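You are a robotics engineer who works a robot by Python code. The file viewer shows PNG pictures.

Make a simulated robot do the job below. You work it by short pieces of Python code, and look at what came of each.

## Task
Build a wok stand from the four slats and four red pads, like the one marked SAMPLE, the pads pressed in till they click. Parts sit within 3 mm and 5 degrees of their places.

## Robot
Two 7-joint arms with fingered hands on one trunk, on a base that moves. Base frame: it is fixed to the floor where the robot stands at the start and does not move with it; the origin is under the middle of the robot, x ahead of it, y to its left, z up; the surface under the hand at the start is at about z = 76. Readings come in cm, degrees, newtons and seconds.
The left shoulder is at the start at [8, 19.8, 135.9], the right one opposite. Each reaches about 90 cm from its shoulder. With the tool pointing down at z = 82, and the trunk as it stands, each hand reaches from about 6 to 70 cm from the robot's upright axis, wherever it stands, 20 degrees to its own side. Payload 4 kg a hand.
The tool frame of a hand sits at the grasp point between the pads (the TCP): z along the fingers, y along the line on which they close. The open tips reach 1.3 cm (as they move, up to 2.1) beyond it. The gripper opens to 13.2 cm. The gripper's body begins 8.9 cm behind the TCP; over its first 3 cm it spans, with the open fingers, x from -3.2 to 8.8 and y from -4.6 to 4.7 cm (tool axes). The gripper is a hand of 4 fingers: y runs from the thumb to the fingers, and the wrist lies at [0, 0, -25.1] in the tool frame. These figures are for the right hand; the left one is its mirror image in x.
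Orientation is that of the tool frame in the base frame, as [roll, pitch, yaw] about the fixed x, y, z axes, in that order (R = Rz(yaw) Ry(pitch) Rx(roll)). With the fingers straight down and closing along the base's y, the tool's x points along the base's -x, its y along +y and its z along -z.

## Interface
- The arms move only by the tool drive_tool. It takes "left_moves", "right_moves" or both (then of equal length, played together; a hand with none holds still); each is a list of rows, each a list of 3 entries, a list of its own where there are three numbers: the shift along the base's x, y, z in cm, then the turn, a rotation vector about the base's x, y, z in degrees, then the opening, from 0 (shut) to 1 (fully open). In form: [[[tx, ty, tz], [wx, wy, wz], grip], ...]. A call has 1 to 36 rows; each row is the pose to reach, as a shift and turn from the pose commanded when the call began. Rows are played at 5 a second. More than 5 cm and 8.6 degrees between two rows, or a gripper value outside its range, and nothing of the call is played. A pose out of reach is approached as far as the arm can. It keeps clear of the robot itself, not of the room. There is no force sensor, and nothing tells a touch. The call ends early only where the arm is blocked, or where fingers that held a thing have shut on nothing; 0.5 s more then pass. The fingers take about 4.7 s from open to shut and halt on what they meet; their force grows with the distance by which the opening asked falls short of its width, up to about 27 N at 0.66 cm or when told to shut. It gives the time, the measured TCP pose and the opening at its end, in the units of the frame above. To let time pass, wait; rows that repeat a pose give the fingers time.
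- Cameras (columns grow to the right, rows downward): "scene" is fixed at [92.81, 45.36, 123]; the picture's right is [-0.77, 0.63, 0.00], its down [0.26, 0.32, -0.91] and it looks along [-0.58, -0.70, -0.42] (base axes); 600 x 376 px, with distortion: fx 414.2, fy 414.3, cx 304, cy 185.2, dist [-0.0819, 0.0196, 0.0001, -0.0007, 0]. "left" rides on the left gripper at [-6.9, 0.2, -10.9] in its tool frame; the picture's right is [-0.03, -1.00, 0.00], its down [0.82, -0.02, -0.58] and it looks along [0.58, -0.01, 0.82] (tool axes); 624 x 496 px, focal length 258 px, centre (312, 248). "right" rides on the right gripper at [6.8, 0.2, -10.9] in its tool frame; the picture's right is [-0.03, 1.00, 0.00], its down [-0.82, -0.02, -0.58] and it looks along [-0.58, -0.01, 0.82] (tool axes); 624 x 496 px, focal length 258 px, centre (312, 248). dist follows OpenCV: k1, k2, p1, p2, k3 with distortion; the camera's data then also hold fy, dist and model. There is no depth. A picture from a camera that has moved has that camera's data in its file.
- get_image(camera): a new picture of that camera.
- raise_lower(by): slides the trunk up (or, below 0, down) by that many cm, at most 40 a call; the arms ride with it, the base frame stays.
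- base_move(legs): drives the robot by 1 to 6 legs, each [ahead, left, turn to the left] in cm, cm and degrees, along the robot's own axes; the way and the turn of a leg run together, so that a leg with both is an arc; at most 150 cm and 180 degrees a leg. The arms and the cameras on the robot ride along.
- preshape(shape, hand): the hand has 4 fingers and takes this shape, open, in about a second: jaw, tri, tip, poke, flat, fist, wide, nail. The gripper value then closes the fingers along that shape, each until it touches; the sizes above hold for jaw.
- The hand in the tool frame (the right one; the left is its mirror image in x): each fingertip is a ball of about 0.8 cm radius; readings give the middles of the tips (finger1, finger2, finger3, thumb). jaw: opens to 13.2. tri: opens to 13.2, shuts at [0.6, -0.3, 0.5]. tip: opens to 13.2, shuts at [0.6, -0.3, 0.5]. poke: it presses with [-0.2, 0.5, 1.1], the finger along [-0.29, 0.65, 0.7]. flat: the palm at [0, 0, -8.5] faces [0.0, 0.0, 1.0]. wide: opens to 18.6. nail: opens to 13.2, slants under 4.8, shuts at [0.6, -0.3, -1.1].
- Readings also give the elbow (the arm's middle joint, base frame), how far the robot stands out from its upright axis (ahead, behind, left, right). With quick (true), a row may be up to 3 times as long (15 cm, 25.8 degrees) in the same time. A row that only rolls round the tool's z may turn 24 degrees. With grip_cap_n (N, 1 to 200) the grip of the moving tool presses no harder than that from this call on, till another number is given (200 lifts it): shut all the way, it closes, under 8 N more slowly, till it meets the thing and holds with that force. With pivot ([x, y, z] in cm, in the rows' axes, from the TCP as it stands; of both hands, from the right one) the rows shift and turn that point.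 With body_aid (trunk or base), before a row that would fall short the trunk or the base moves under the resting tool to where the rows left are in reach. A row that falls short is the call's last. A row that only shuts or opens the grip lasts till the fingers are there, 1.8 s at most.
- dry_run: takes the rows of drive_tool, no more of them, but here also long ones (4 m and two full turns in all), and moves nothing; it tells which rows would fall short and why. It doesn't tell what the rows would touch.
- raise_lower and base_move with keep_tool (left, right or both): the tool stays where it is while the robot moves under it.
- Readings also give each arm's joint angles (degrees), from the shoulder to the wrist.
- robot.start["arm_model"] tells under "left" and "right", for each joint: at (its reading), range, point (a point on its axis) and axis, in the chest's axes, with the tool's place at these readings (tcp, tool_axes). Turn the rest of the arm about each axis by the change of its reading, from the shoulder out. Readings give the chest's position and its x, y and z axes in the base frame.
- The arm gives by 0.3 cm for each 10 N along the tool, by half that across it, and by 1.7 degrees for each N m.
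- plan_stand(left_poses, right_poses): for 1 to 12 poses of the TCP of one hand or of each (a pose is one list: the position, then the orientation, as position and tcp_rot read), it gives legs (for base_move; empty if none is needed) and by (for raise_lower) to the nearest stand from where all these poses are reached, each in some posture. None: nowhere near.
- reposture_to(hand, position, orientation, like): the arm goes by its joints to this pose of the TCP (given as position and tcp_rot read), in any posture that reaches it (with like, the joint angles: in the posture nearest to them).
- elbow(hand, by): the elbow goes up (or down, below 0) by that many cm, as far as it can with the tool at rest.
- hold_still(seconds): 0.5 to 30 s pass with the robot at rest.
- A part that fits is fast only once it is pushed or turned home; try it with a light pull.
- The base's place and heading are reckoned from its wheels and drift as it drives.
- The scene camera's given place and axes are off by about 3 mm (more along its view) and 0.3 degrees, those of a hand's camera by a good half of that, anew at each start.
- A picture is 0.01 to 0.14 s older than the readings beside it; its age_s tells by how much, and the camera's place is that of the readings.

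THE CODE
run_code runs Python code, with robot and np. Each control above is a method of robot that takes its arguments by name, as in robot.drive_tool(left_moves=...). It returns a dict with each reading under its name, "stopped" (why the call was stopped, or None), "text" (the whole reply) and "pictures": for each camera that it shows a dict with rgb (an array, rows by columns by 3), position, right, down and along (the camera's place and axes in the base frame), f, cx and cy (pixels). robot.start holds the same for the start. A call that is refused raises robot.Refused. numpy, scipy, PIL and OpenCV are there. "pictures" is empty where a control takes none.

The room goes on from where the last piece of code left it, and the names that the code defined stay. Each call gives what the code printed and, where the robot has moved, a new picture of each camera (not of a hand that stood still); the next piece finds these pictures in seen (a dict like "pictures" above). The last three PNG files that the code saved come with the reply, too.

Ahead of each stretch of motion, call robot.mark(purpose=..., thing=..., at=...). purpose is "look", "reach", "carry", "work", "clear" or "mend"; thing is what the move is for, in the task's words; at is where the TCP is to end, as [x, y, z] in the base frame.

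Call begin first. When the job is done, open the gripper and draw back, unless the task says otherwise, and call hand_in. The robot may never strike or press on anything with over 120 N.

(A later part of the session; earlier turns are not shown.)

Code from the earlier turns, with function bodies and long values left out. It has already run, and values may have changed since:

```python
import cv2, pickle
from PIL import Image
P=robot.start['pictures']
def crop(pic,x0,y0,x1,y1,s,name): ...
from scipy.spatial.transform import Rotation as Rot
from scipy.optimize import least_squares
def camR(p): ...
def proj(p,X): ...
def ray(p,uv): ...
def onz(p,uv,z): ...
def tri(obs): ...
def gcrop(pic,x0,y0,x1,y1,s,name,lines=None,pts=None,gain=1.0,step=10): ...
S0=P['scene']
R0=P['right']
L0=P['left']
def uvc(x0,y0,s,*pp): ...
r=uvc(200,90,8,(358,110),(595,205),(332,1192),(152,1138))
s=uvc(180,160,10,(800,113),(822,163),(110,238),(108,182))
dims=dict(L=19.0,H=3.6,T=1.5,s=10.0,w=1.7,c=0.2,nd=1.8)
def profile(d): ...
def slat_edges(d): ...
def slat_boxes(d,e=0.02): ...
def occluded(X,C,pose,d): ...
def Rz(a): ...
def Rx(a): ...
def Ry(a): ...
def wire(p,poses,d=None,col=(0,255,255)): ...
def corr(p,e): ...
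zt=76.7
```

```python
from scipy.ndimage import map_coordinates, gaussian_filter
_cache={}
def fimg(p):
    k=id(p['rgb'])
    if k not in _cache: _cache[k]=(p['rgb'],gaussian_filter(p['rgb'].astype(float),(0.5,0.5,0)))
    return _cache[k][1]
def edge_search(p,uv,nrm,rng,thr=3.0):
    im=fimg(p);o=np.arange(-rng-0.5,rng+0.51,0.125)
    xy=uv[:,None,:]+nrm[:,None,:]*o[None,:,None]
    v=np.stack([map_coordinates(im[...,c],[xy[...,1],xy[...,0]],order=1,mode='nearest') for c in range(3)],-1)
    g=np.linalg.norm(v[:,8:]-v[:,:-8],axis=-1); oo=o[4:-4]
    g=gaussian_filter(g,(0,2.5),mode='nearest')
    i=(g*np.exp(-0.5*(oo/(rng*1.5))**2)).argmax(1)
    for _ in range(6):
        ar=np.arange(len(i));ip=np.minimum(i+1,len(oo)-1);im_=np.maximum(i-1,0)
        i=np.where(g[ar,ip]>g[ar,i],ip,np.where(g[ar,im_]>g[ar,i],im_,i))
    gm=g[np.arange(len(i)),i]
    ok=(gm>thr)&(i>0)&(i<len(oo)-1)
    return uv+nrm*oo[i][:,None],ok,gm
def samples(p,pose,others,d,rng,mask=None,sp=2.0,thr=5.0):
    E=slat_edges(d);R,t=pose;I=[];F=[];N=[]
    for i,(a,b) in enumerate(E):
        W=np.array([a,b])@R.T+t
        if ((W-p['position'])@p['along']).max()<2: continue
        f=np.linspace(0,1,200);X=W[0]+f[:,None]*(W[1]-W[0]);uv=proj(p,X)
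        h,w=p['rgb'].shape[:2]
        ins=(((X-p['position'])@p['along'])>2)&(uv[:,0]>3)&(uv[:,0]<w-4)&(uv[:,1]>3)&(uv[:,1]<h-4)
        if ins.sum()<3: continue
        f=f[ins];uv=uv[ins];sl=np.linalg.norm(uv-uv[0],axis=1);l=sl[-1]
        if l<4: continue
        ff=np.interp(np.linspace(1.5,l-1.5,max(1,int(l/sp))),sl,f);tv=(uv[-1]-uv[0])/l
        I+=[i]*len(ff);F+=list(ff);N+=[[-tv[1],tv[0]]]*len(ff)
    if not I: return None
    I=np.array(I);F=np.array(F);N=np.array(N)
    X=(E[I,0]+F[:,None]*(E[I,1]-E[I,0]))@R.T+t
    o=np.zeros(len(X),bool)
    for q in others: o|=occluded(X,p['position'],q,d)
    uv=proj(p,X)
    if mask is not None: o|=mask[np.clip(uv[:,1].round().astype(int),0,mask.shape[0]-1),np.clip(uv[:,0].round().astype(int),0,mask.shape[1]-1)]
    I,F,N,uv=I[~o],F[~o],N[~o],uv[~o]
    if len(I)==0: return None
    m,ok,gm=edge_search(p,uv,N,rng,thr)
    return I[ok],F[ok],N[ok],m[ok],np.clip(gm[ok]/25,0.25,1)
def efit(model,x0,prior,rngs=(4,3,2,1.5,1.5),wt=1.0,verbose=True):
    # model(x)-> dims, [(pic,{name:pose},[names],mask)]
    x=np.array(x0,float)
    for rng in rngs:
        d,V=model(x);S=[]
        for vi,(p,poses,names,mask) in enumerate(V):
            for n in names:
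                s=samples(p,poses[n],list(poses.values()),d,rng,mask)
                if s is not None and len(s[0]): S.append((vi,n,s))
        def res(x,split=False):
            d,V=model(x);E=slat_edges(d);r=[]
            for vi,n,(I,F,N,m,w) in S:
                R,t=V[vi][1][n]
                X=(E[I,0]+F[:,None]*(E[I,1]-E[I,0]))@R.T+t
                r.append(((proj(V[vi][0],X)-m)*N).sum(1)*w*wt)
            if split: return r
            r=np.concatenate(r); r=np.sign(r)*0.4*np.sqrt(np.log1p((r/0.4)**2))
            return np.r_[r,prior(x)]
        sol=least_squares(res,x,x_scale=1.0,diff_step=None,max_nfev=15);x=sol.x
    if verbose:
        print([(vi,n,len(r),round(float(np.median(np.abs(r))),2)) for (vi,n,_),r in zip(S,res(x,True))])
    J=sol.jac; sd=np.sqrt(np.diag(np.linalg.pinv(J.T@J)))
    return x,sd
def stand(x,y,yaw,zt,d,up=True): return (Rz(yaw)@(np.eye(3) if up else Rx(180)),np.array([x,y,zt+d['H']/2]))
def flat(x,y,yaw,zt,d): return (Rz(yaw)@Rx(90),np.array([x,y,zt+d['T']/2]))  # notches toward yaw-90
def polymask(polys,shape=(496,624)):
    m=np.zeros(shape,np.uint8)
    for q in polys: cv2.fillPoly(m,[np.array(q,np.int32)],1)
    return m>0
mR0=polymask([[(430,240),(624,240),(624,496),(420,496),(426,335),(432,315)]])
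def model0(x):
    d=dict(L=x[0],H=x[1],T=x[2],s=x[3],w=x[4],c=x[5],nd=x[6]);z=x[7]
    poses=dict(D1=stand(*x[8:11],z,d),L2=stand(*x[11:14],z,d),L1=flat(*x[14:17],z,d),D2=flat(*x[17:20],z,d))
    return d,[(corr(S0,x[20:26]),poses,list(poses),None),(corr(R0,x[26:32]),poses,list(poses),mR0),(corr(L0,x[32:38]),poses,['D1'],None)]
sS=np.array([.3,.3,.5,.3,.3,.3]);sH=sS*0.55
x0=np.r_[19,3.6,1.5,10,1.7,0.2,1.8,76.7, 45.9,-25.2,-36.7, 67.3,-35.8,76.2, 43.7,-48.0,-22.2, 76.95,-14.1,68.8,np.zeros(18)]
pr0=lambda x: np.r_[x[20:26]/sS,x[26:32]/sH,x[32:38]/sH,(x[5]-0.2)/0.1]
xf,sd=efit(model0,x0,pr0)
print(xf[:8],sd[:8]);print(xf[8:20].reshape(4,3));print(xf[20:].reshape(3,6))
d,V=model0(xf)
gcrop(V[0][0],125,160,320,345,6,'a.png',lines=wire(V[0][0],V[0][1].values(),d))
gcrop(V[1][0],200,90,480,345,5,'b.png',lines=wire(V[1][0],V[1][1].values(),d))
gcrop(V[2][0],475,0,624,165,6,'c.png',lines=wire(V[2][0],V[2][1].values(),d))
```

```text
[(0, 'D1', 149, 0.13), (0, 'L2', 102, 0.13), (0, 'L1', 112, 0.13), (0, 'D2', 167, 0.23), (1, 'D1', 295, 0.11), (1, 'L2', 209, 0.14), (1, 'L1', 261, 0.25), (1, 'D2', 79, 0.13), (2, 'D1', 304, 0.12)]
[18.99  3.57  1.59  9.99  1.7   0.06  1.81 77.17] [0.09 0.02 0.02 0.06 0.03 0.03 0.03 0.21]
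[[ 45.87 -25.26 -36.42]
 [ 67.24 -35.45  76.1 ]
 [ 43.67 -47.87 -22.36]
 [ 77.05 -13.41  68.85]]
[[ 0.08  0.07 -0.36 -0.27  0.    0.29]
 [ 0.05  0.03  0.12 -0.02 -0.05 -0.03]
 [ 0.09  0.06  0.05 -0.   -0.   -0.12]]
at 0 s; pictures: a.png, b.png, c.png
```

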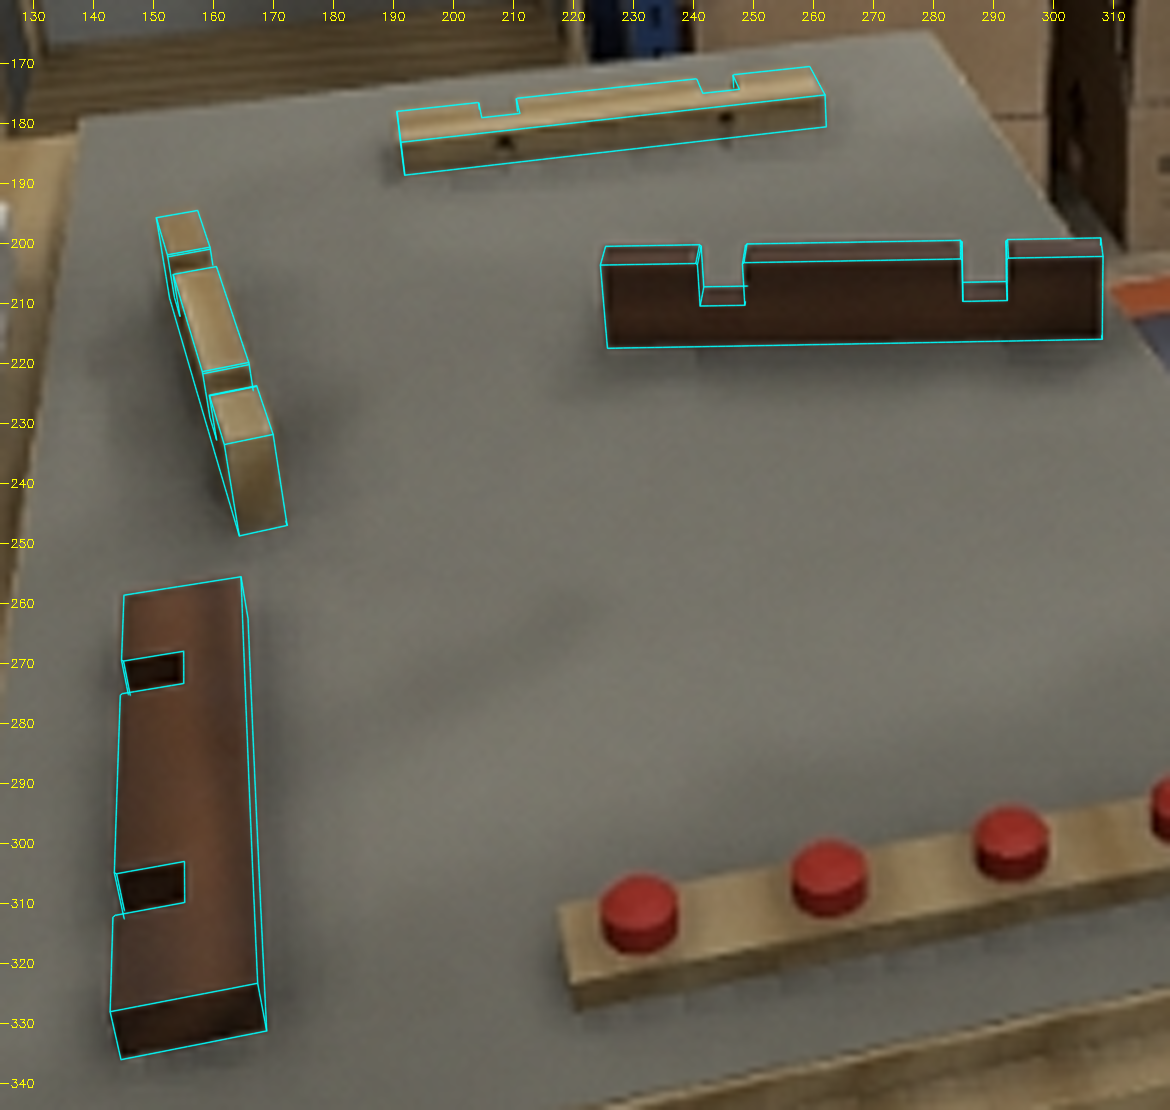

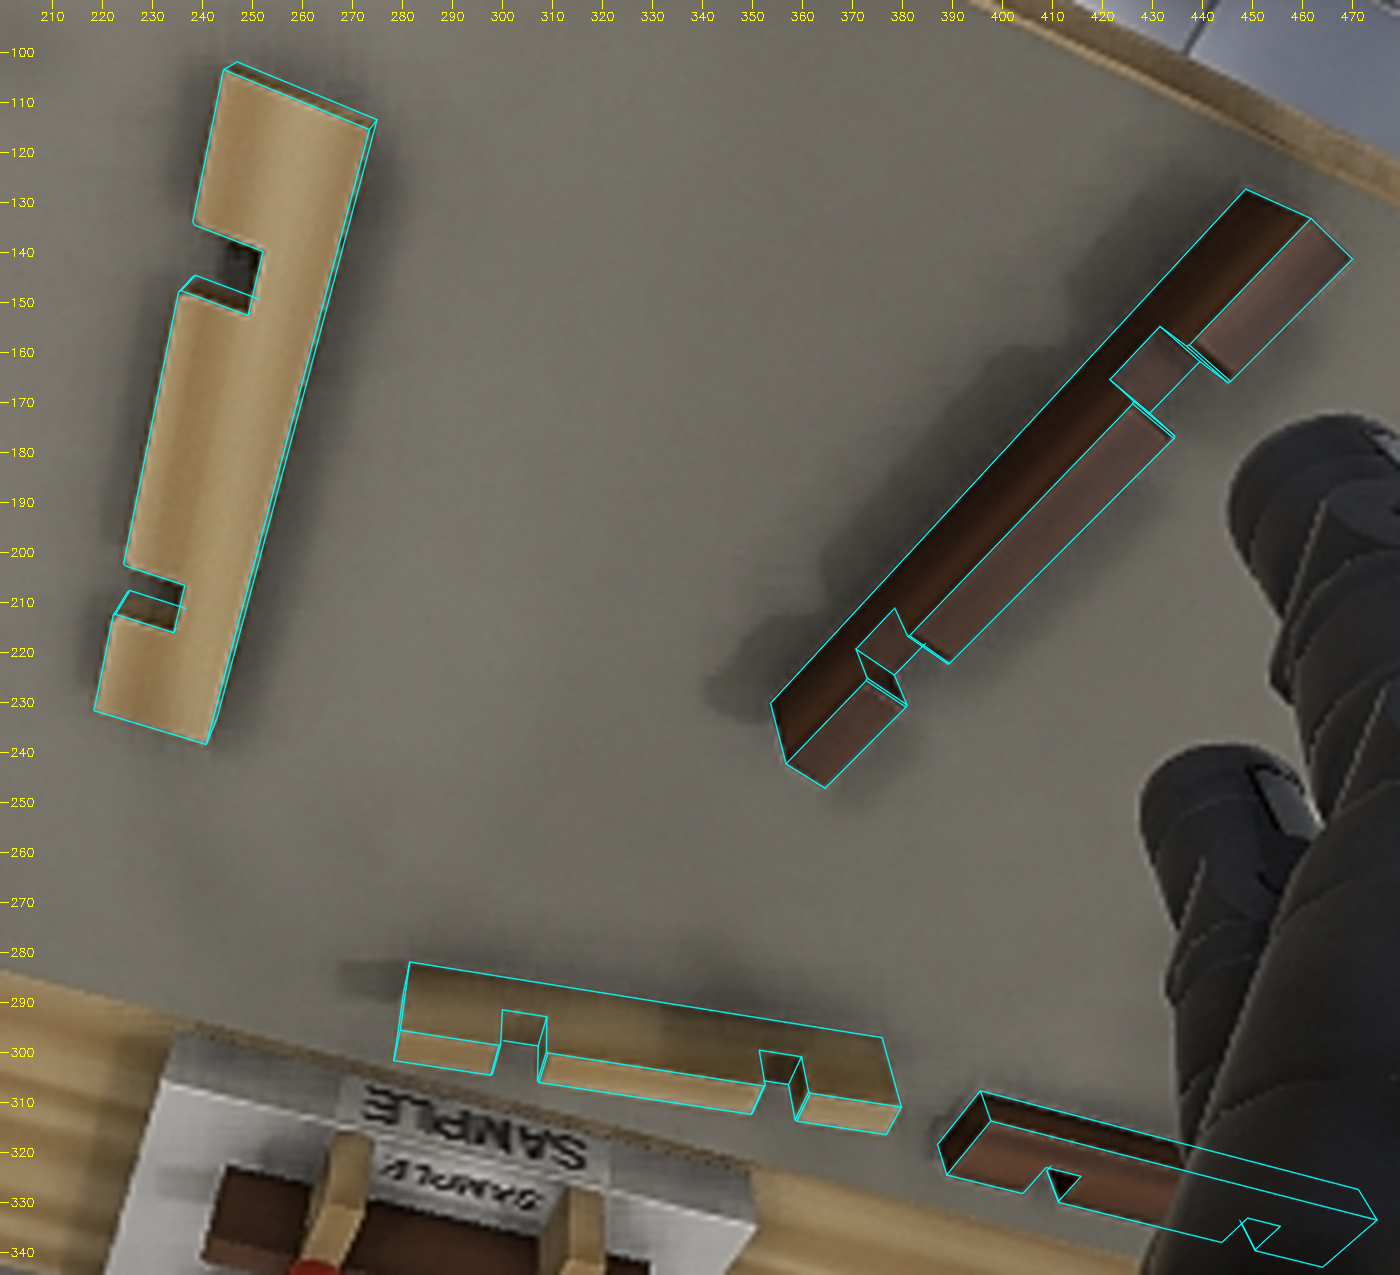

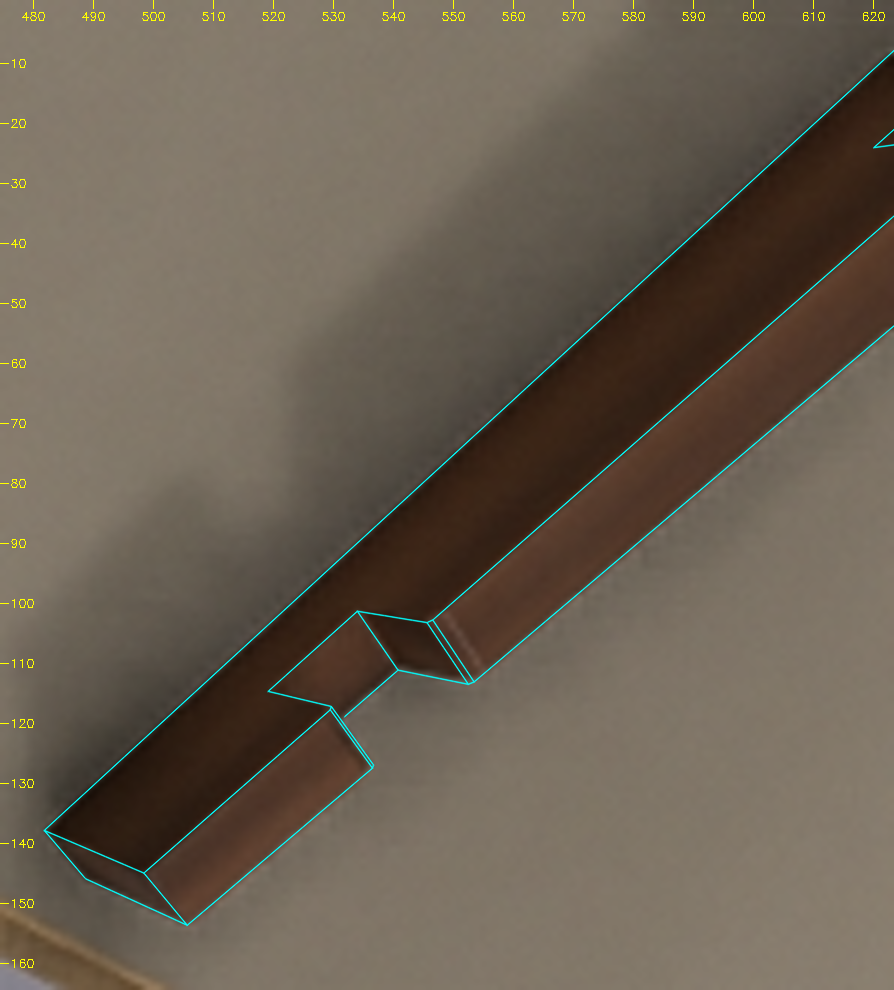

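```python
dims=dict(L=19.0,H=3.6,T=1.6,s=10.0,w=1.72,c=0.18,nd=1.82)
AM=robot.start['arm_model']
def fk(h,q,pts=False):
    m=AM[h];R=np.eye(3);t=np.zeros(3);PP=[]
    for i in range(7):
        a=np.array(m['axis'][i]);a=a/np.linalg.norm(a);p=np.array(m['point'][i])
        PP.append(R@p+t)
        Ri=Rot.from_rotvec(a*np.radians(q[i]-m['at'][i])).as_matrix()
        t=t+R@(p-Ri@p);R=R@Ri
    out=(R@np.array(m['tool_axes']).T,R@np.array(m['tcp'])+t)
    return out+(np.array(PP),) if pts else out
def ik(h,R,t,q0,branch=-1):
    rg=np.array(AM[h]['range'],float)
    if branch<0: rg[5]=[-164,-5]
    if branch>0: rg[5]=[5,164]
    mid=rg.mean(1);hw=(rg[:,1]-rg[:,0])/2
    def f(q):
        Rq,tq=fk(h,q)
        return np.r_[tq-t,Rot.from_matrix(Rq@R.T).as_rotvec()*57.3*0.5,0.15*((q-mid)/hw)**2]
    s=least_squares(f,np.clip(q0,rg[:,0]+1,rg[:,1]-1),bounds=(rg[:,0],rg[:,1]),max_nfev=80)
    return s.x,np.linalg.norm(s.fun[:6])
def down(h,phi):
    x=np.array([np.cos(np.radians(phi)),np.sin(np.radians(phi)),0])*(1 if h=='right' else -1)
    z=np.array([0,0,-1.]);return np.c_[x,np.cross(z,x),z]
ch=np.array([0,0,121.])
tests=[('left','preD2',down('left',271),[66.3,12,90]),('left','D2',down('left',271),[66.3,12,78.6]),
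('left','ho',Rx(-45)@down('left',180),[45,0,97]),('right','ho',Rx(45)@down('right',180),[45,0,97]),
('right','placeD2',down('right',166),[44.5,3.9,80]),('right','L1',down('right',180),[44,-27.5,78.6]),
('left','placeL',down('left',256),[48,-2,80]),('left','placeL',down('left',256),[38.4,0,80]),
('right','L2',down('right',98.6),[66.5,-12,80]),
('right','ho2',Rx(90)@down('right',90),[48,0,103]),('left','ho2',Rx(-90)@down('left',270),[48,0,103]),
('left','pad',down('left',180),[40,26,80]),('left','pad',down('left',270),[55,26,80])]
for h,n,R,t in tests:
    for b in (-1,1):
        best=min((ik(h,R,np.array(t)-ch,[0,20,50,40,j5,b*120,j7],b) for j5,j7 in((60,0),(120,60))),key=lambda a:a[1])
        print(h,n,b,best[0].round(0),round(best[1],2))
print(tri([(L0,[316,138]),(R0,[450,29])]))
for z in (15,25): print(onz(L0,[[316,138],[254,175],[381,178]],z))
print(robot.plan_stand(left_poses=[[77,-13.4,78.6,180,0,68.9]],right_poses=[[67.2,-35.5,80,180,0,76]]))
gcrop(S0,320,20,460,175,8,'a.png',gain=1.4)
gcrop(S0,220,0,310,115,10,'b.png',gain=1.4)
gcrop(S0,150,280,600,376,3,'c.png',gain=1.4,step=50)
```

```text
left preD2 -1 [  -8.   44.   33.   32.   54. -140.   62.] 0.0
left preD2 1 [ -8.  47.  23.  42. 122. 146. 130.] 0.0
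left D2 -1 [  -8.   46.   11.   40.   41. -120.   50.] 0.0
left D2 1 [ -8.  48.   7.  43. 138. 121. 147.] 0.0
left ho -1 [  -3.  -18.   75.   71.  113. -151.    3.] 0.0
left ho 1 [ -3. -12.  65.  79. 164. 157.  56.] 0.0
right ho -1 [  -3.  -18.   75.   71.  113. -151.    3.] 0.0
right ho 1 [ -3. -12.  65.  79. 164. 157.  56.] 0.0
right placeD2 -1 [ -33.   -9.   67.   51.   54. -140.   11.] 0.0
right placeD2 1 [-33.  -7.  62.  56. 123. 144.  80.] 0.0
right L1 -1 [  12.  -25.   69.   67.   57. -144.  -45.] 0.0
right L1 1 [ 12. -23.  66.  70. 121. 147.  19.] 0.0
left placeL -1 [ -29.   -3.   64.   46.   52. -138.   67.] 0.0
left placeL 1 [-29.   1.  54.  57. 122. 145. 137.] 0.0
left placeL -1 [ -33.  -28.   73.   66.   59. -147.   78.] 0.0
left placeL 1 [-33. -24.  66.  72. 116. 153. 135.] 0.0
right L2 -1 [  -7.   47.   13.   40.   43. -123.   41.] 0.0
right L2 1 [ -7.  48.   8.  44. 137. 124. 136.] 0.0
right ho2 -1 [   8.    0.   31.   87.  134. -119.   69.] 0.0
right ho2 1 [  6.   6.  95.   2. 164. 164. 109.] 20.03
left ho2 -1 [   8.    0.   31.   87.  134. -119.   69.] 0.0
left ho2 1 [  6.   7.  95.   2. 164. 164. 109.] 20.04
left pad -1 [  11.  -36.   74.   75.   61. -149.  -40.] 0.0
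left pad 1 [ 11. -34.  71.  77. 117. 152.  16.] 0.0
left pad -1 [   7.    2.   60.   44.   51. -136.   44.] 0.0
left pad 1 [  7.   5.  52.  53. 125. 142. 117.] 0.0
(array([24.2 ,  1.37, 17.2 ]), [array([-1. ,  3.2]), array([-2.5,  4.7])])
[[ 24.79   1.01  15.  ]
 [ 10.8   24.31  15.  ]
 [ 10.95 -24.59  15.  ]]
[[ 26.95   1.19  25.  ]
 [ 14.4   22.09  25.  ]
 [ 14.54 -21.76  25.  ]]
{'stopped': None, 'text': 'legs: [[15.0, 7.5, 0.0], [0.0, 0.0, -30.0]]\nby: -30.0', 'legs': [[15.0, 7.5, 0.0], [0.0, 0.0, -30.0]], 'by': -30.0, 'pictures': {}}
at 0 s; pictures: scene, a.png, b.png, c.png
```

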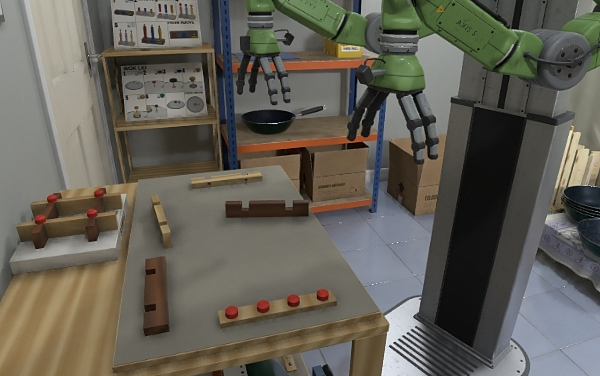

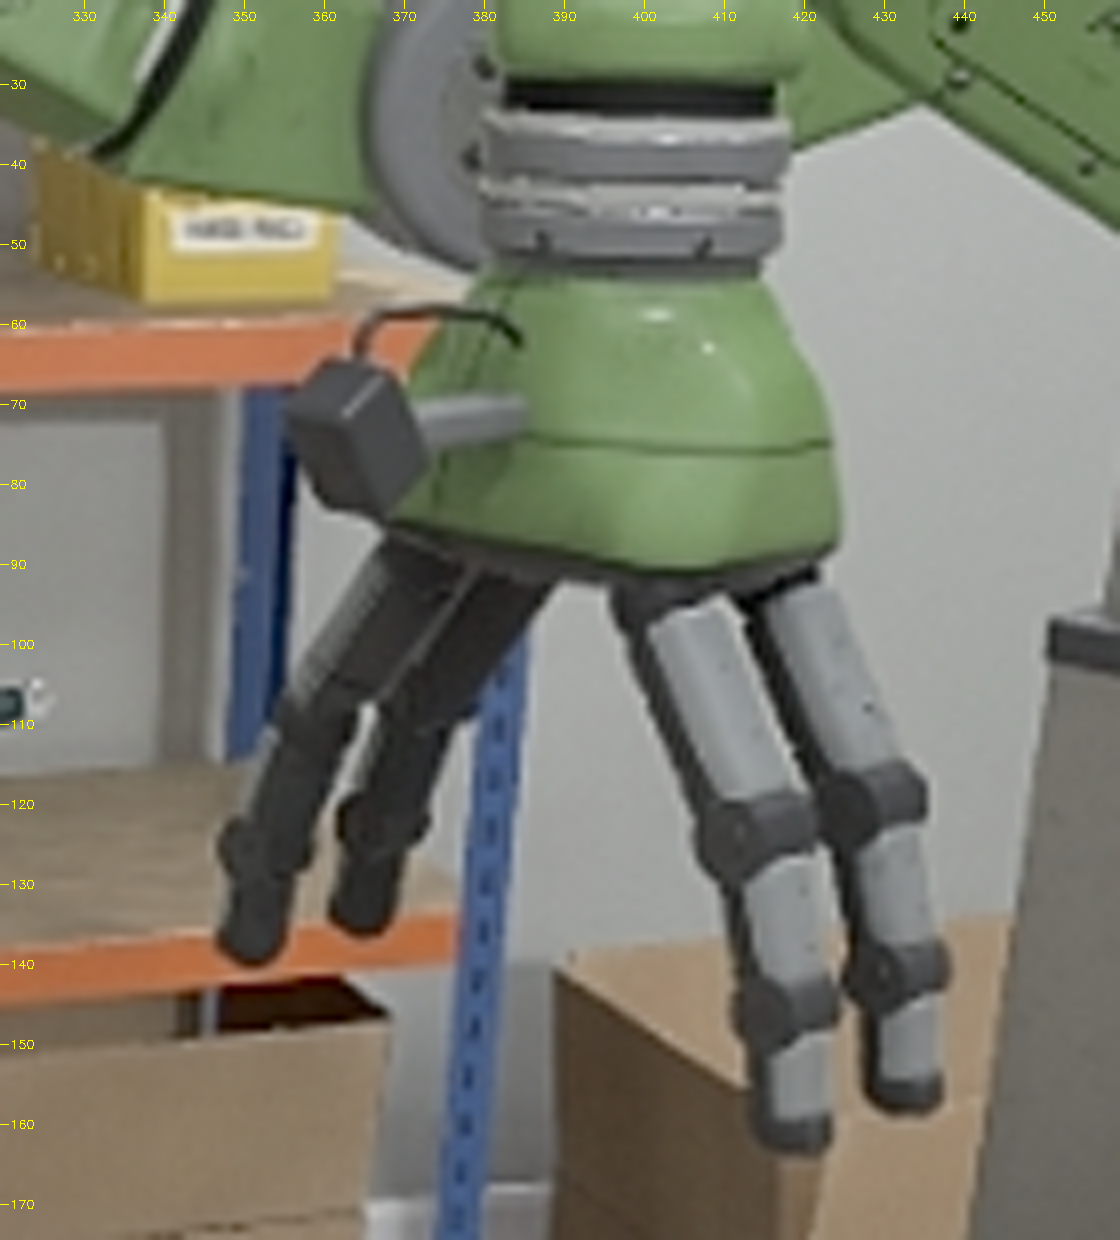

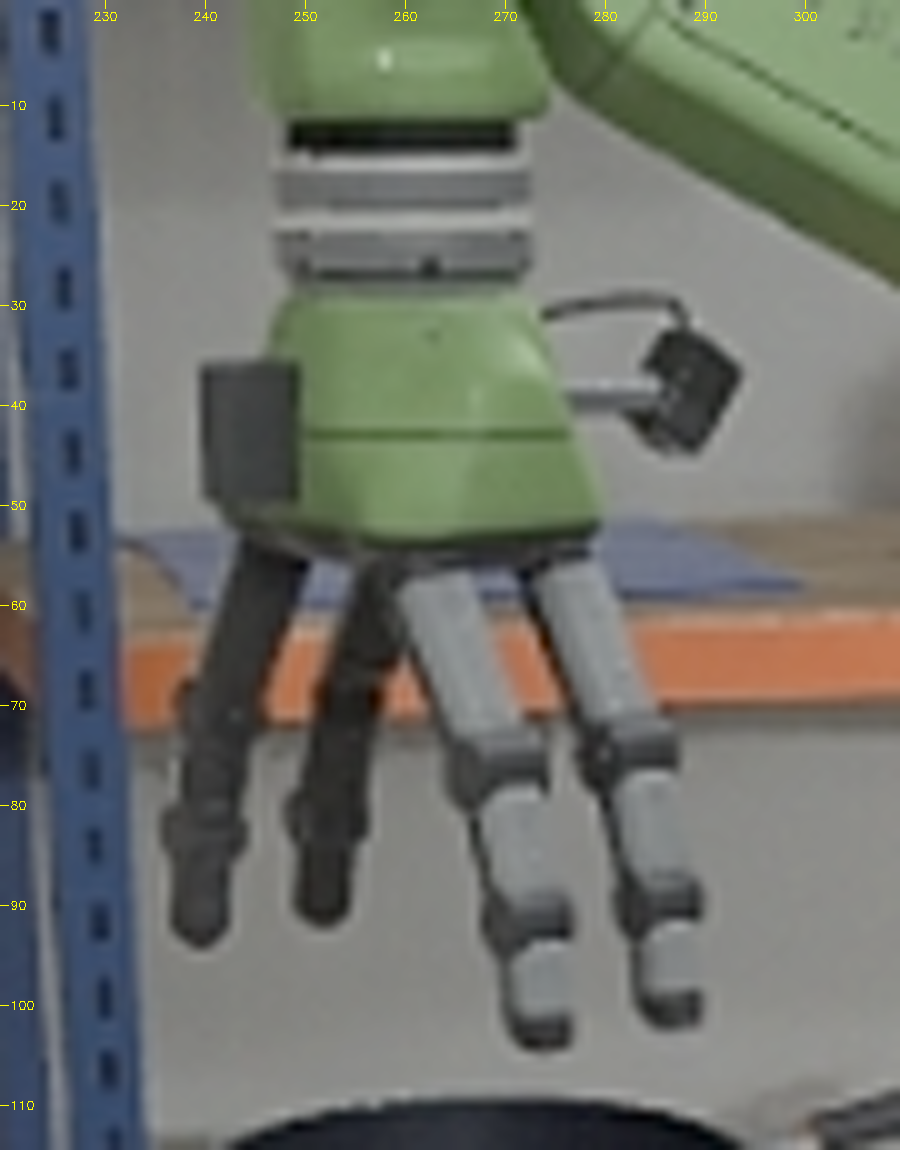

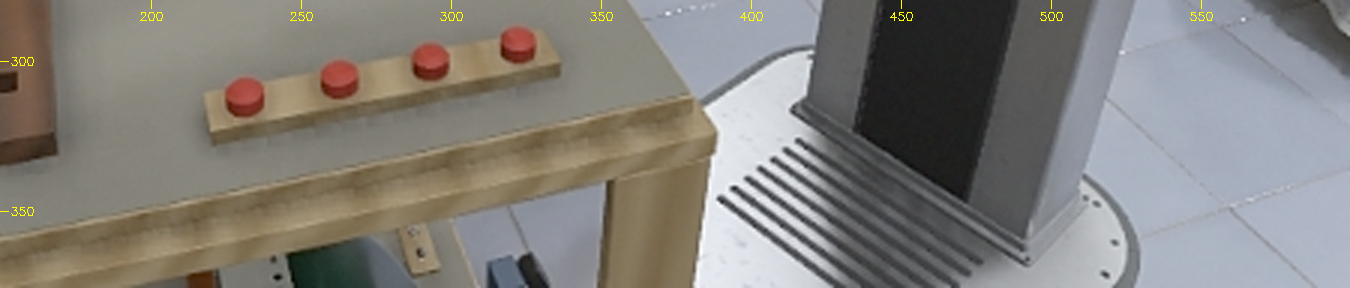

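```python
TH=-22.5;RT=Rz(TH);OT=RT@np.array([10.,0,0])
def W(p): return RT@np.array(p,float)+OT
def Tf(p): return RT.T@(np.array(p,float)-OT)
ST=dict(robot.start)
LOG=[]
def upd(r,show=True):
    for k,v in r.items():
        if k not in('pictures',): ST[k]=v
    LOG.append(r)
    if show: print(r['text'])
    if r.get('stopped'): print('STOPPED',r['stopped'])
    return r
def meas(h,r=None):
    r=r or ST
    return Rot.from_euler('xyz',r[h+'_tcp_rot'],degrees=True).as_matrix(),np.array(r[h+'_position'],float)
robot.mark(purpose='reach',thing='dark slat lying flat',at=[float(a) for a in W([39,3,101])])
r=upd(robot.base_move(legs=[[10.3,-1.7,-22.6]]))
```

```text
time: 2.2
left_position: [46.4, -16.17, 100.91]
left_tcp_rot: [179.9, -0.2, 157.2]
left_opening: 13.19
left_shape: jaw
left_fingertips: [[-1.75, 7.36, 0.56], [1.75, 7.39, 0.53], [1.87, -7.44, 0.46], [-1.83, -7.45, 0.48]]
left_joint angles: [-29.0, -34.0, 88.6, 63.2, 106.2, 163.4, -134.7]
left_elbow: [28.21, 6.54, 115.03]
right_position: [29.35, -53.39, 102.68]
right_tcp_rot: [179.8, -0.1, 157.2]
right_opening: 13.2
right_shape: jaw
right_fingertips: [[1.8, 7.32, 0.48], [-1.77, 7.42, 0.52], [-1.74, -7.35, 0.47], [1.74, -7.39, 0.48]]
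right_joint angles: [31.9, -37.2, 95.3, 60.0, 105.8, 163.9, -16.1]
right_elbow: [12.76, -29.93, 116.72]
trunk travel left (down, up): [-76.8, 7.2]
robot x, y, heading: [9.61, -3.63, -22.6]
stands out: [48.3, 27.5, 32.0, 46.4]
chest position: [9.73, -3.84, 135.87]
chest axes: [[0.9218, -0.3877, -0.002], [0.3877, 0.9218, 0.001], [0.0015, -0.0017, 1.0]]
at 2 s; pictures: scene, right, left
```

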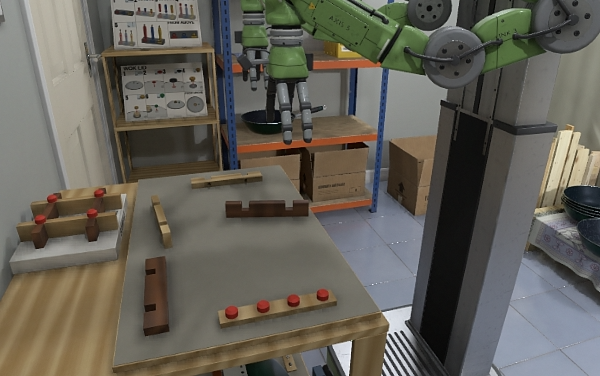

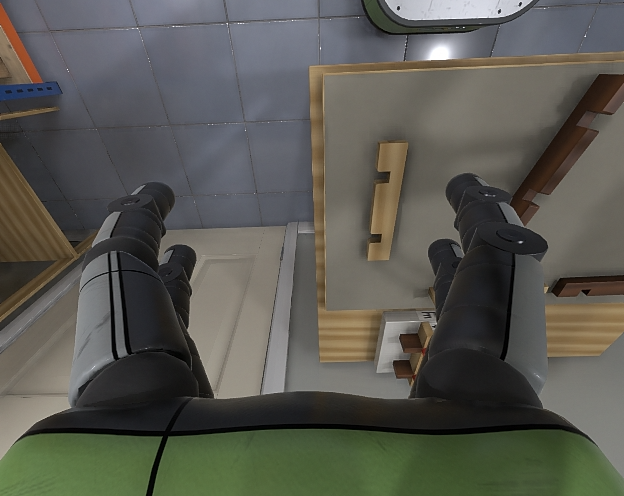

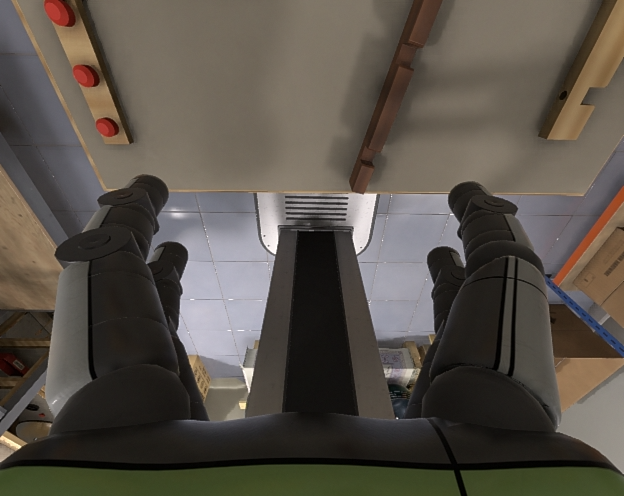

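```python
S1,R1,L1p=seen['scene'],seen['right'],seen['left']
def eul(R): return [float(a) for a in Rot.from_matrix(R).as_euler('xyz',degrees=True)]
def fl(p): return [float(a) for a in p]
D2p=flat(77.05,-13.41,68.85,77.17,dims)
g=D2p[1]+D2p[0][:,0]*5.3
print(g,Tf(g))
tgt=np.r_[g[:2],103.]
Rg=down('left',68.85+180)
chR=np.array(ST['chest axes']).T;chp=np.array(ST['chest position'])
q,e=ik('left',chR.T@Rg,chR.T@(tgt-chp),[-8,44,33,32,54,-140,62]);print(q,e)
q0=np.array(ST['left_joint angles'])
for s in np.linspace(0,1,7): print(fk('left',q0+s*(q-q0))[1]+[0,0,chp[2]])
robot.mark(purpose='reach',thing='dark slat lying flat',at=fl(tgt))
try:
    r=upd(robot.reposture_to(hand='left',position=fl(tgt),orientation=eul(Rg),like=fl(q)))
except robot.Refused as ex: print('refused',ex)
```

```text
[78.96 -8.47 77.97] [66.19 22.4  77.97]
[   2.72   39.05   36.24   32.95   52.95 -138.6    51.88] 0.0006835980597291978
[ 38.5    2.88 101.12]
[ 56.88  17.88 108.51]
[ 69.7   19.78 125.32]
[ 76.53   8.57 134.18]
[ 78.55  -1.9  126.3 ]
[ 74.85   2.6  110.06]
[ 65.68  22.54 103.11]
time: 8.9
left_position: [78.95, -8.55, 102.83]
left_tcp_rot: [-179.9, 0.3, 68.8]
left_opening: 13.19
left_shape: jaw
left_fingertips: [[-1.75, 7.36, 0.56], [1.75, 7.39, 0.53], [1.87, -7.44, 0.46], [-1.83, -7.45, 0.48]]
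left_joint angles: [2.7, 38.5, 39.1, 30.1, 52.5, -137.6, 51.0]
left_elbow: [50.53, 1.98, 122.54]
right_position: [29.42, -53.26, 102.57]
right_tcp_rot: [179.9, 0.0, 157.2]
right_opening: 13.2
right_shape: jaw
right_fingertips: [[1.8, 7.32, 0.48], [-1.77, 7.42, 0.52], [-1.74, -7.35, 0.47], [1.74, -7.39, 0.48]]
right_joint angles: [32.0, -37.6, 96.0, 60.0, 104.9, 164.9, -17.1]
right_elbow: [13.01, -29.83, 116.64]
trunk travel left (down, up): [-76.8, 7.2]
robot x, y, heading: [9.61, -3.62, -22.6]
stands out: [74.4, 27.5, 28.5, 46.4]
chest position: [9.86, -3.77, 135.63]
chest axes: [[0.9218, -0.3877, -0.0024], [0.3877, 0.9218, 0.0003], [0.0021, -0.0012, 1.0]]
at 9 s; pictures: scene, left
```

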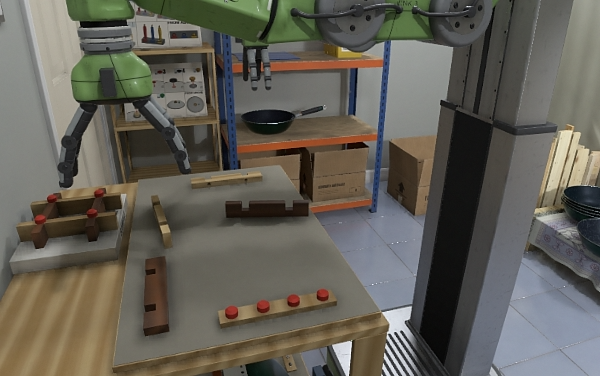

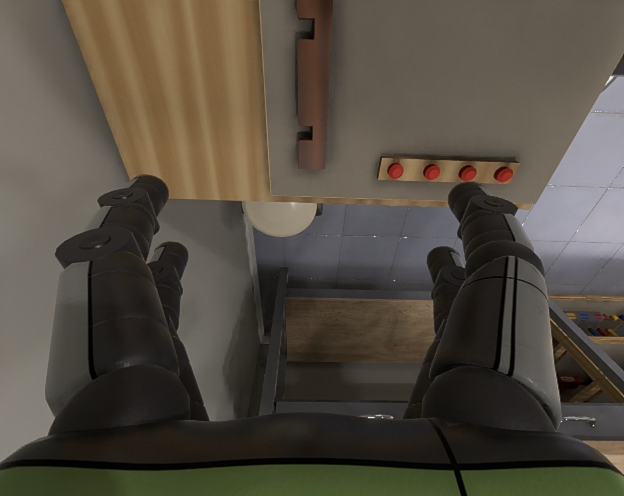

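```python
L2p=seen['left']
Rho={'left':RT@Rx(-45)@down('left',180),'right':RT@Rx(45)@down('right',180)}
tgt=W([44.1,-8,101+15])
chR=np.array(ST['chest axes']).T;chp=np.array(ST['chest position'])
q,e=ik('right',chR.T@Rho['right'],chR.T@(tgt-chp),[-3,-18,75,71,113,-151,3]);print(q,e)
q0=np.array(ST['right_joint angles'])
for s in np.linspace(0,1,7): print(fk('right',q0+s*(q-q0))[1]+[0,0,chp[2]])
robot.mark(purpose='reach',thing='dark slat lying flat',at=fl(tgt))
r=upd(robot.reposture_to(hand='right',position=fl(tgt),orientation=eul(Rho['right']),like=fl(q)),False)
R2=robot.get_image(camera='right')['pictures']['right']
robot.mark(purpose='reach',thing='dark slat lying flat',at=[78.95,-8.5,88])
r=upd(robot.raise_lower(by=-15))
```

```text
[   9.23  -27.69   95.     58.59  128.89 -164.      6.29] 1.7797095049386091
[ 37.18 -37.98 102.89]
[ 40.38 -53.69 110.93]
[ 52.26 -55.92 128.64]
[ 60.73 -39.72 143.65]
[ 57.93 -16.51 144.93]
[ 48.43  -3.26 131.83]
[ 44.18  -7.27 115.31]
Traceback (most recent call last):
  File "code9", line 10, in <module>
    r=upd(robot.reposture_to(hand='right',position=fl(tgt),orientation=eul(Rho['right']),like=fl(q)),False)
          ~~~~~~~~~~~~~~~~~~^^^^^^^^^^^^^^^^^^^^^^^^^^^^^^^^^^^^^^^^^^^^^^^^^^^^^^^^^^^^^^^^^^^^^^^^
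Refused: it found no way there; nothing moved
at 9 s; pictures: scene
```

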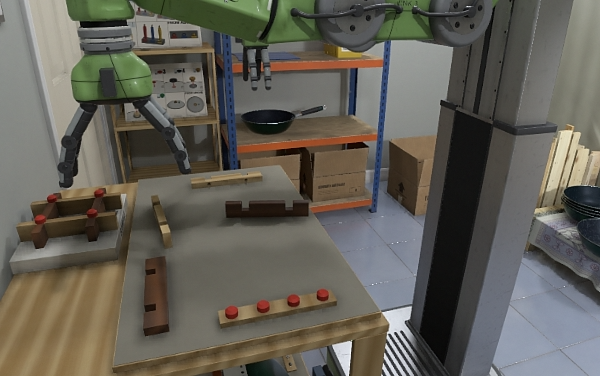

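```python
done=False
for pt in ([51,-8,110],[54,-8,110],[54,-10,106]):
    tgt=W(pt)
    q,e=ik('right',chR.T@Rho['right'],chR.T@(tgt-chp),[-3,-18,75,71,113,-151,3]);print(pt,q,e)
    if e>0.1: continue
    robot.mark(purpose='reach',thing='dark slat lying flat',at=fl(tgt))
    try:
        r=upd(robot.reposture_to(hand='right',position=fl(tgt),orientation=eul(Rho['right']),like=fl(q)));done=True;break
    except robot.Refused as ex: print('refused',ex)
```

```text
[51, -8, 110] [   8.15   -8.51   78.8    47.53  115.34 -153.56   -9.98] 0.002483539721230066
time: 16.1
left_position: [79.03, -8.57, 102.88]
left_tcp_rot: [-179.8, 0.3, 68.6]
left_opening: 13.19
left_shape: jaw
left_fingertips: [[-1.75, 7.36, 0.56], [1.75, 7.39, 0.53], [1.87, -7.44, 0.46], [-1.83, -7.45, 0.48]]
left_joint angles: [2.8, 38.6, 37.9, 31.3, 52.8, -138.0, 51.3]
left_elbow: [50.77, 2.08, 122.28]
right_position: [53.38, -30.74, 110.0]
right_tcp_rot: [134.9, 0.2, 157.4]
right_opening: 13.21
right_shape: jaw
right_fingertips: [[1.8, 7.32, 0.48], [-1.77, 7.42, 0.52], [-1.74, -7.35, 0.47], [1.74, -7.39, 0.48]]
right_joint angles: [8.2, -7.0, 73.1, 54.2, 119.4, -157.1, -5.0]
right_elbow: [21.66, -32.62, 115.84]
trunk travel left (down, up): [-76.8, 7.2]
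robot x, y, heading: [9.61, -3.62, -22.6]
stands out: [74.4, 27.5, 28.6, 32.1]
chest position: [9.76, -3.76, 135.83]
chest axes: [[0.9218, -0.3876, -0.003], [0.3877, 0.9218, 0.0], [0.0028, -0.0012, 1.0]]
at 16 s; pictures: scene, right
```

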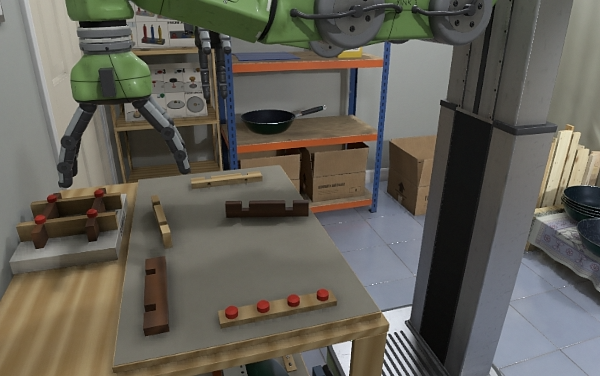

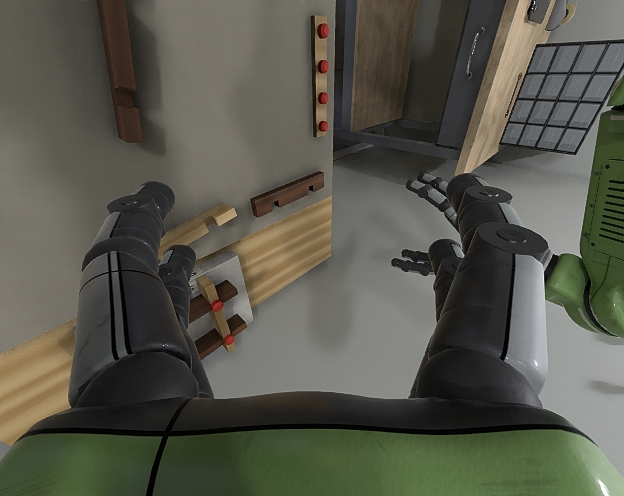

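```python
R2=seen['right']
robot.mark(purpose='reach',thing='dark slat lying flat',at=[78.95,-8.5,88])
r=upd(robot.raise_lower(by=-15))
```

```text
time: 18.5
left_position: [79.03, -8.54, 88.05]
left_tcp_rot: [-179.8, 0.3, 68.6]
left_opening: 13.19
left_shape: jaw
left_fingertips: [[-1.75, 7.36, 0.56], [1.75, 7.39, 0.53], [1.87, -7.44, 0.46], [-1.83, -7.45, 0.48]]
left_joint angles: [2.7, 38.6, 36.7, 32.8, 53.1, -138.4, 51.6]
left_elbow: [50.65, 2.01, 107.22]
right_position: [53.28, -30.74, 95.03]
right_tcp_rot: [134.9, 0.0, 157.5]
right_opening: 13.21
right_shape: jaw
right_fingertips: [[1.8, 7.32, 0.48], [-1.77, 7.42, 0.52], [-1.74, -7.35, 0.47], [1.74, -7.39, 0.48]]
right_joint angles: [8.1, -6.7, 72.2, 54.5, 119.3, -157.1, -4.9]
right_elbow: [21.85, -32.51, 100.93]
trunk travel left (down, up): [-61.8, 22.2]
robot x, y, heading: [9.61, -3.62, -22.6]
stands out: [74.3, 27.5, 28.5, 32.1]
chest position: [9.9, -3.65, 121.09]
chest axes: [[0.9218, -0.3876, -0.0028], [0.3876, 0.9218, 0.0001], [0.0026, -0.0012, 1.0]]
at 18 s; pictures: scene, right, left
```

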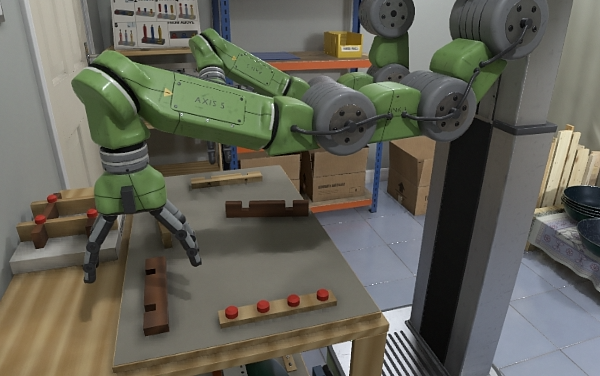

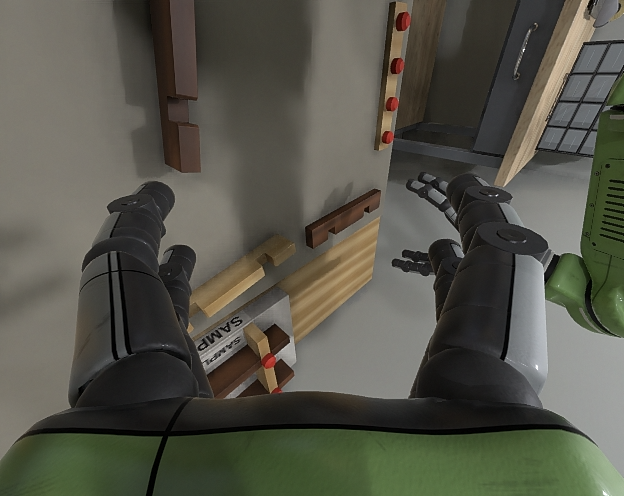

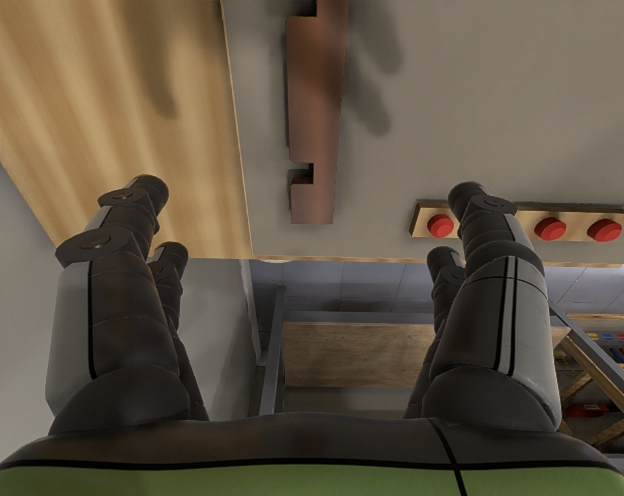

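```python
R3,L3p=seen['right'],seen['left']
mOpen=polymask([[(0,496),(0,455),(45,425),(45,300),(50,240),(90,215),(95,185),(135,168),(172,178),(172,235),(195,245),(200,330),(220,390),(405,390),(425,320),(422,240),(445,232),(440,175),(475,167),(520,195),(525,225),(555,235),(560,410),(624,460),(624,496)]])
def drift(p,e):
    q=dict(p);R=Rz(e[2]);c=np.array([10,-4,0.])
    q['position']=R@(p['position']-c)+c+[e[0],e[1],0]
    for k in('right','down','along'): q[k]=R@p[k]
    return q
views=[(R0,'right',1,['D1','L2','L1','D2']),(L0,'left',1,['D1']),(R1,'right',0,['D1','L1','D2']),(L1p,'left',0,['D1','L1']),(L2p,'left',0,['D2']),(R2,'right',0,['D1','D2','L2']),(R3,'right',0,['D1','D2','L2']),(L3p,'left',0,['D2'])]
sN=np.array([.05,.05,.05,.1,.1,.1])
def model1(x):
    d=dict(L=x[0],H=x[1],T=x[2],s=x[3],w=x[4],c=0.18,nd=x[6]);z=x[7]
    poses=dict(D1=stand(*x[8:11],z,d),L2=stand(*x[11:14],z,d),L1=flat(*x[14:17],z,d),D2=flat(*x[17:20],z,d))
    V=[(drift(corr(S0,x[20:26]),x[38:41]),poses,list(poses),None)]
    for i,(p,h,old,n) in enumerate(views):
        q=corr(p,(x[26:32] if h=='right' else x[32:38])+x[41+6*i:47+6*i])
        V.append((drift(q,x[38:41]) if old else q,poses,n,mOpen))
    return d,V
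pr1=lambda x: np.r_[pr0(x),x[38:41]/[.3,.3,.4],x[41:]/np.tile(sN,len(views))]
x1,sd=efit(model1,np.r_[xf,np.zeros(3+6*len(views))],pr1,rngs=(5,3,2,1.5))
print(x1[:8],sd[:8]);print(x1[8:20].reshape(4,3));print(x1[20:38].reshape(3,6));print(sd[20:38].reshape(3,6));print(x1[38:41]);print(x1[41:].reshape(-1,6))
d,V=model1(x1)
gcrop(V[8][0],240,0,400,240,5,'a.png',lines=wire(V[8][0],V[8][1].values(),d))
gcrop(V[7][0],130,0,420,330,4,'b.png',lines=wire(V[7][0],V[7][1].values(),d))
gcrop(V[4][0],330,0,624,210,5,'c.png',lines=wire(V[4][0],V[4][1].values(),d))
```

```text
[(0, 'D1', 147, 0.13), (0, 'L2', 96, 0.2), (0, 'L1', 112, 0.21), (0, 'D2', 165, 0.22), (1, 'D1', 286, 0.11), (1, 'L2', 206, 0.17), (1, 'L1', 257, 0.25), (1, 'D2', 71, 0.13), (2, 'D1', 304, 0.12), (3, 'D1', 291, 0.12), (3, 'L1', 219, 0.16), (3, 'D2', 108, 0.13), (4, 'D1', 358, 0.12), (4, 'L1', 223, 0.12), (5, 'D2', 160, 0.1), (6, 'D1', 210, 0.1), (6, 'D2', 153, 0.13), (6, 'L2', 107, 0.13), (7, 'D1', 325, 0.13), (7, 'D2', 173, 0.12), (7, 'L2', 205, 0.13), (8, 'D2', 215, 0.12)]
[18.95  3.57  1.57  9.97  1.68  0.2   1.8  77.49] [0.05 0.01 0.01 0.03 0.01 0.1  0.02 0.16]
[[ 45.71 -25.06 -36.32]
 [ 67.04 -35.15  76.24]
 [ 43.59 -47.67 -22.17]
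 [ 76.79 -13.16  68.95]]
[[ 0.08 -0.1  -0.19 -0.33 -0.08  0.32]
 [ 0.15  0.17 -0.18 -0.1  -0.08 -0.03]
 [ 0.37  0.15  0.3   0.01  0.   -0.12]]
[[0.2  0.17 0.21 0.08 0.12 0.11]
 [0.1  0.09 0.08 0.08 0.08 0.08]
 [0.07 0.08 0.12 0.12 0.1  0.1 ]]
[-0.07  0.    0.16]
[[-0.01 -0.01  0.02 -0.04  0.01  0.  ]
 [-0.01  0.01 -0.01 -0.02  0.04 -0.01]
 [ 0.03 -0.02 -0.   -0.07 -0.03  0.03]
 [ 0.02 -0.02 -0.   -0.04 -0.01  0.  ]
 [ 0.02  0.02  0.01  0.06 -0.03 -0.02]
 [ 0.   -0.02 -0.04 -0.05 -0.01 -0.04]
 [-0.01  0.06  0.01  0.11 -0.   -0.01]
 [ 0.    0.    0.01  0.01  0.01 -0.02]]
at 18 s; pictures: a.png, b.png, c.png
```

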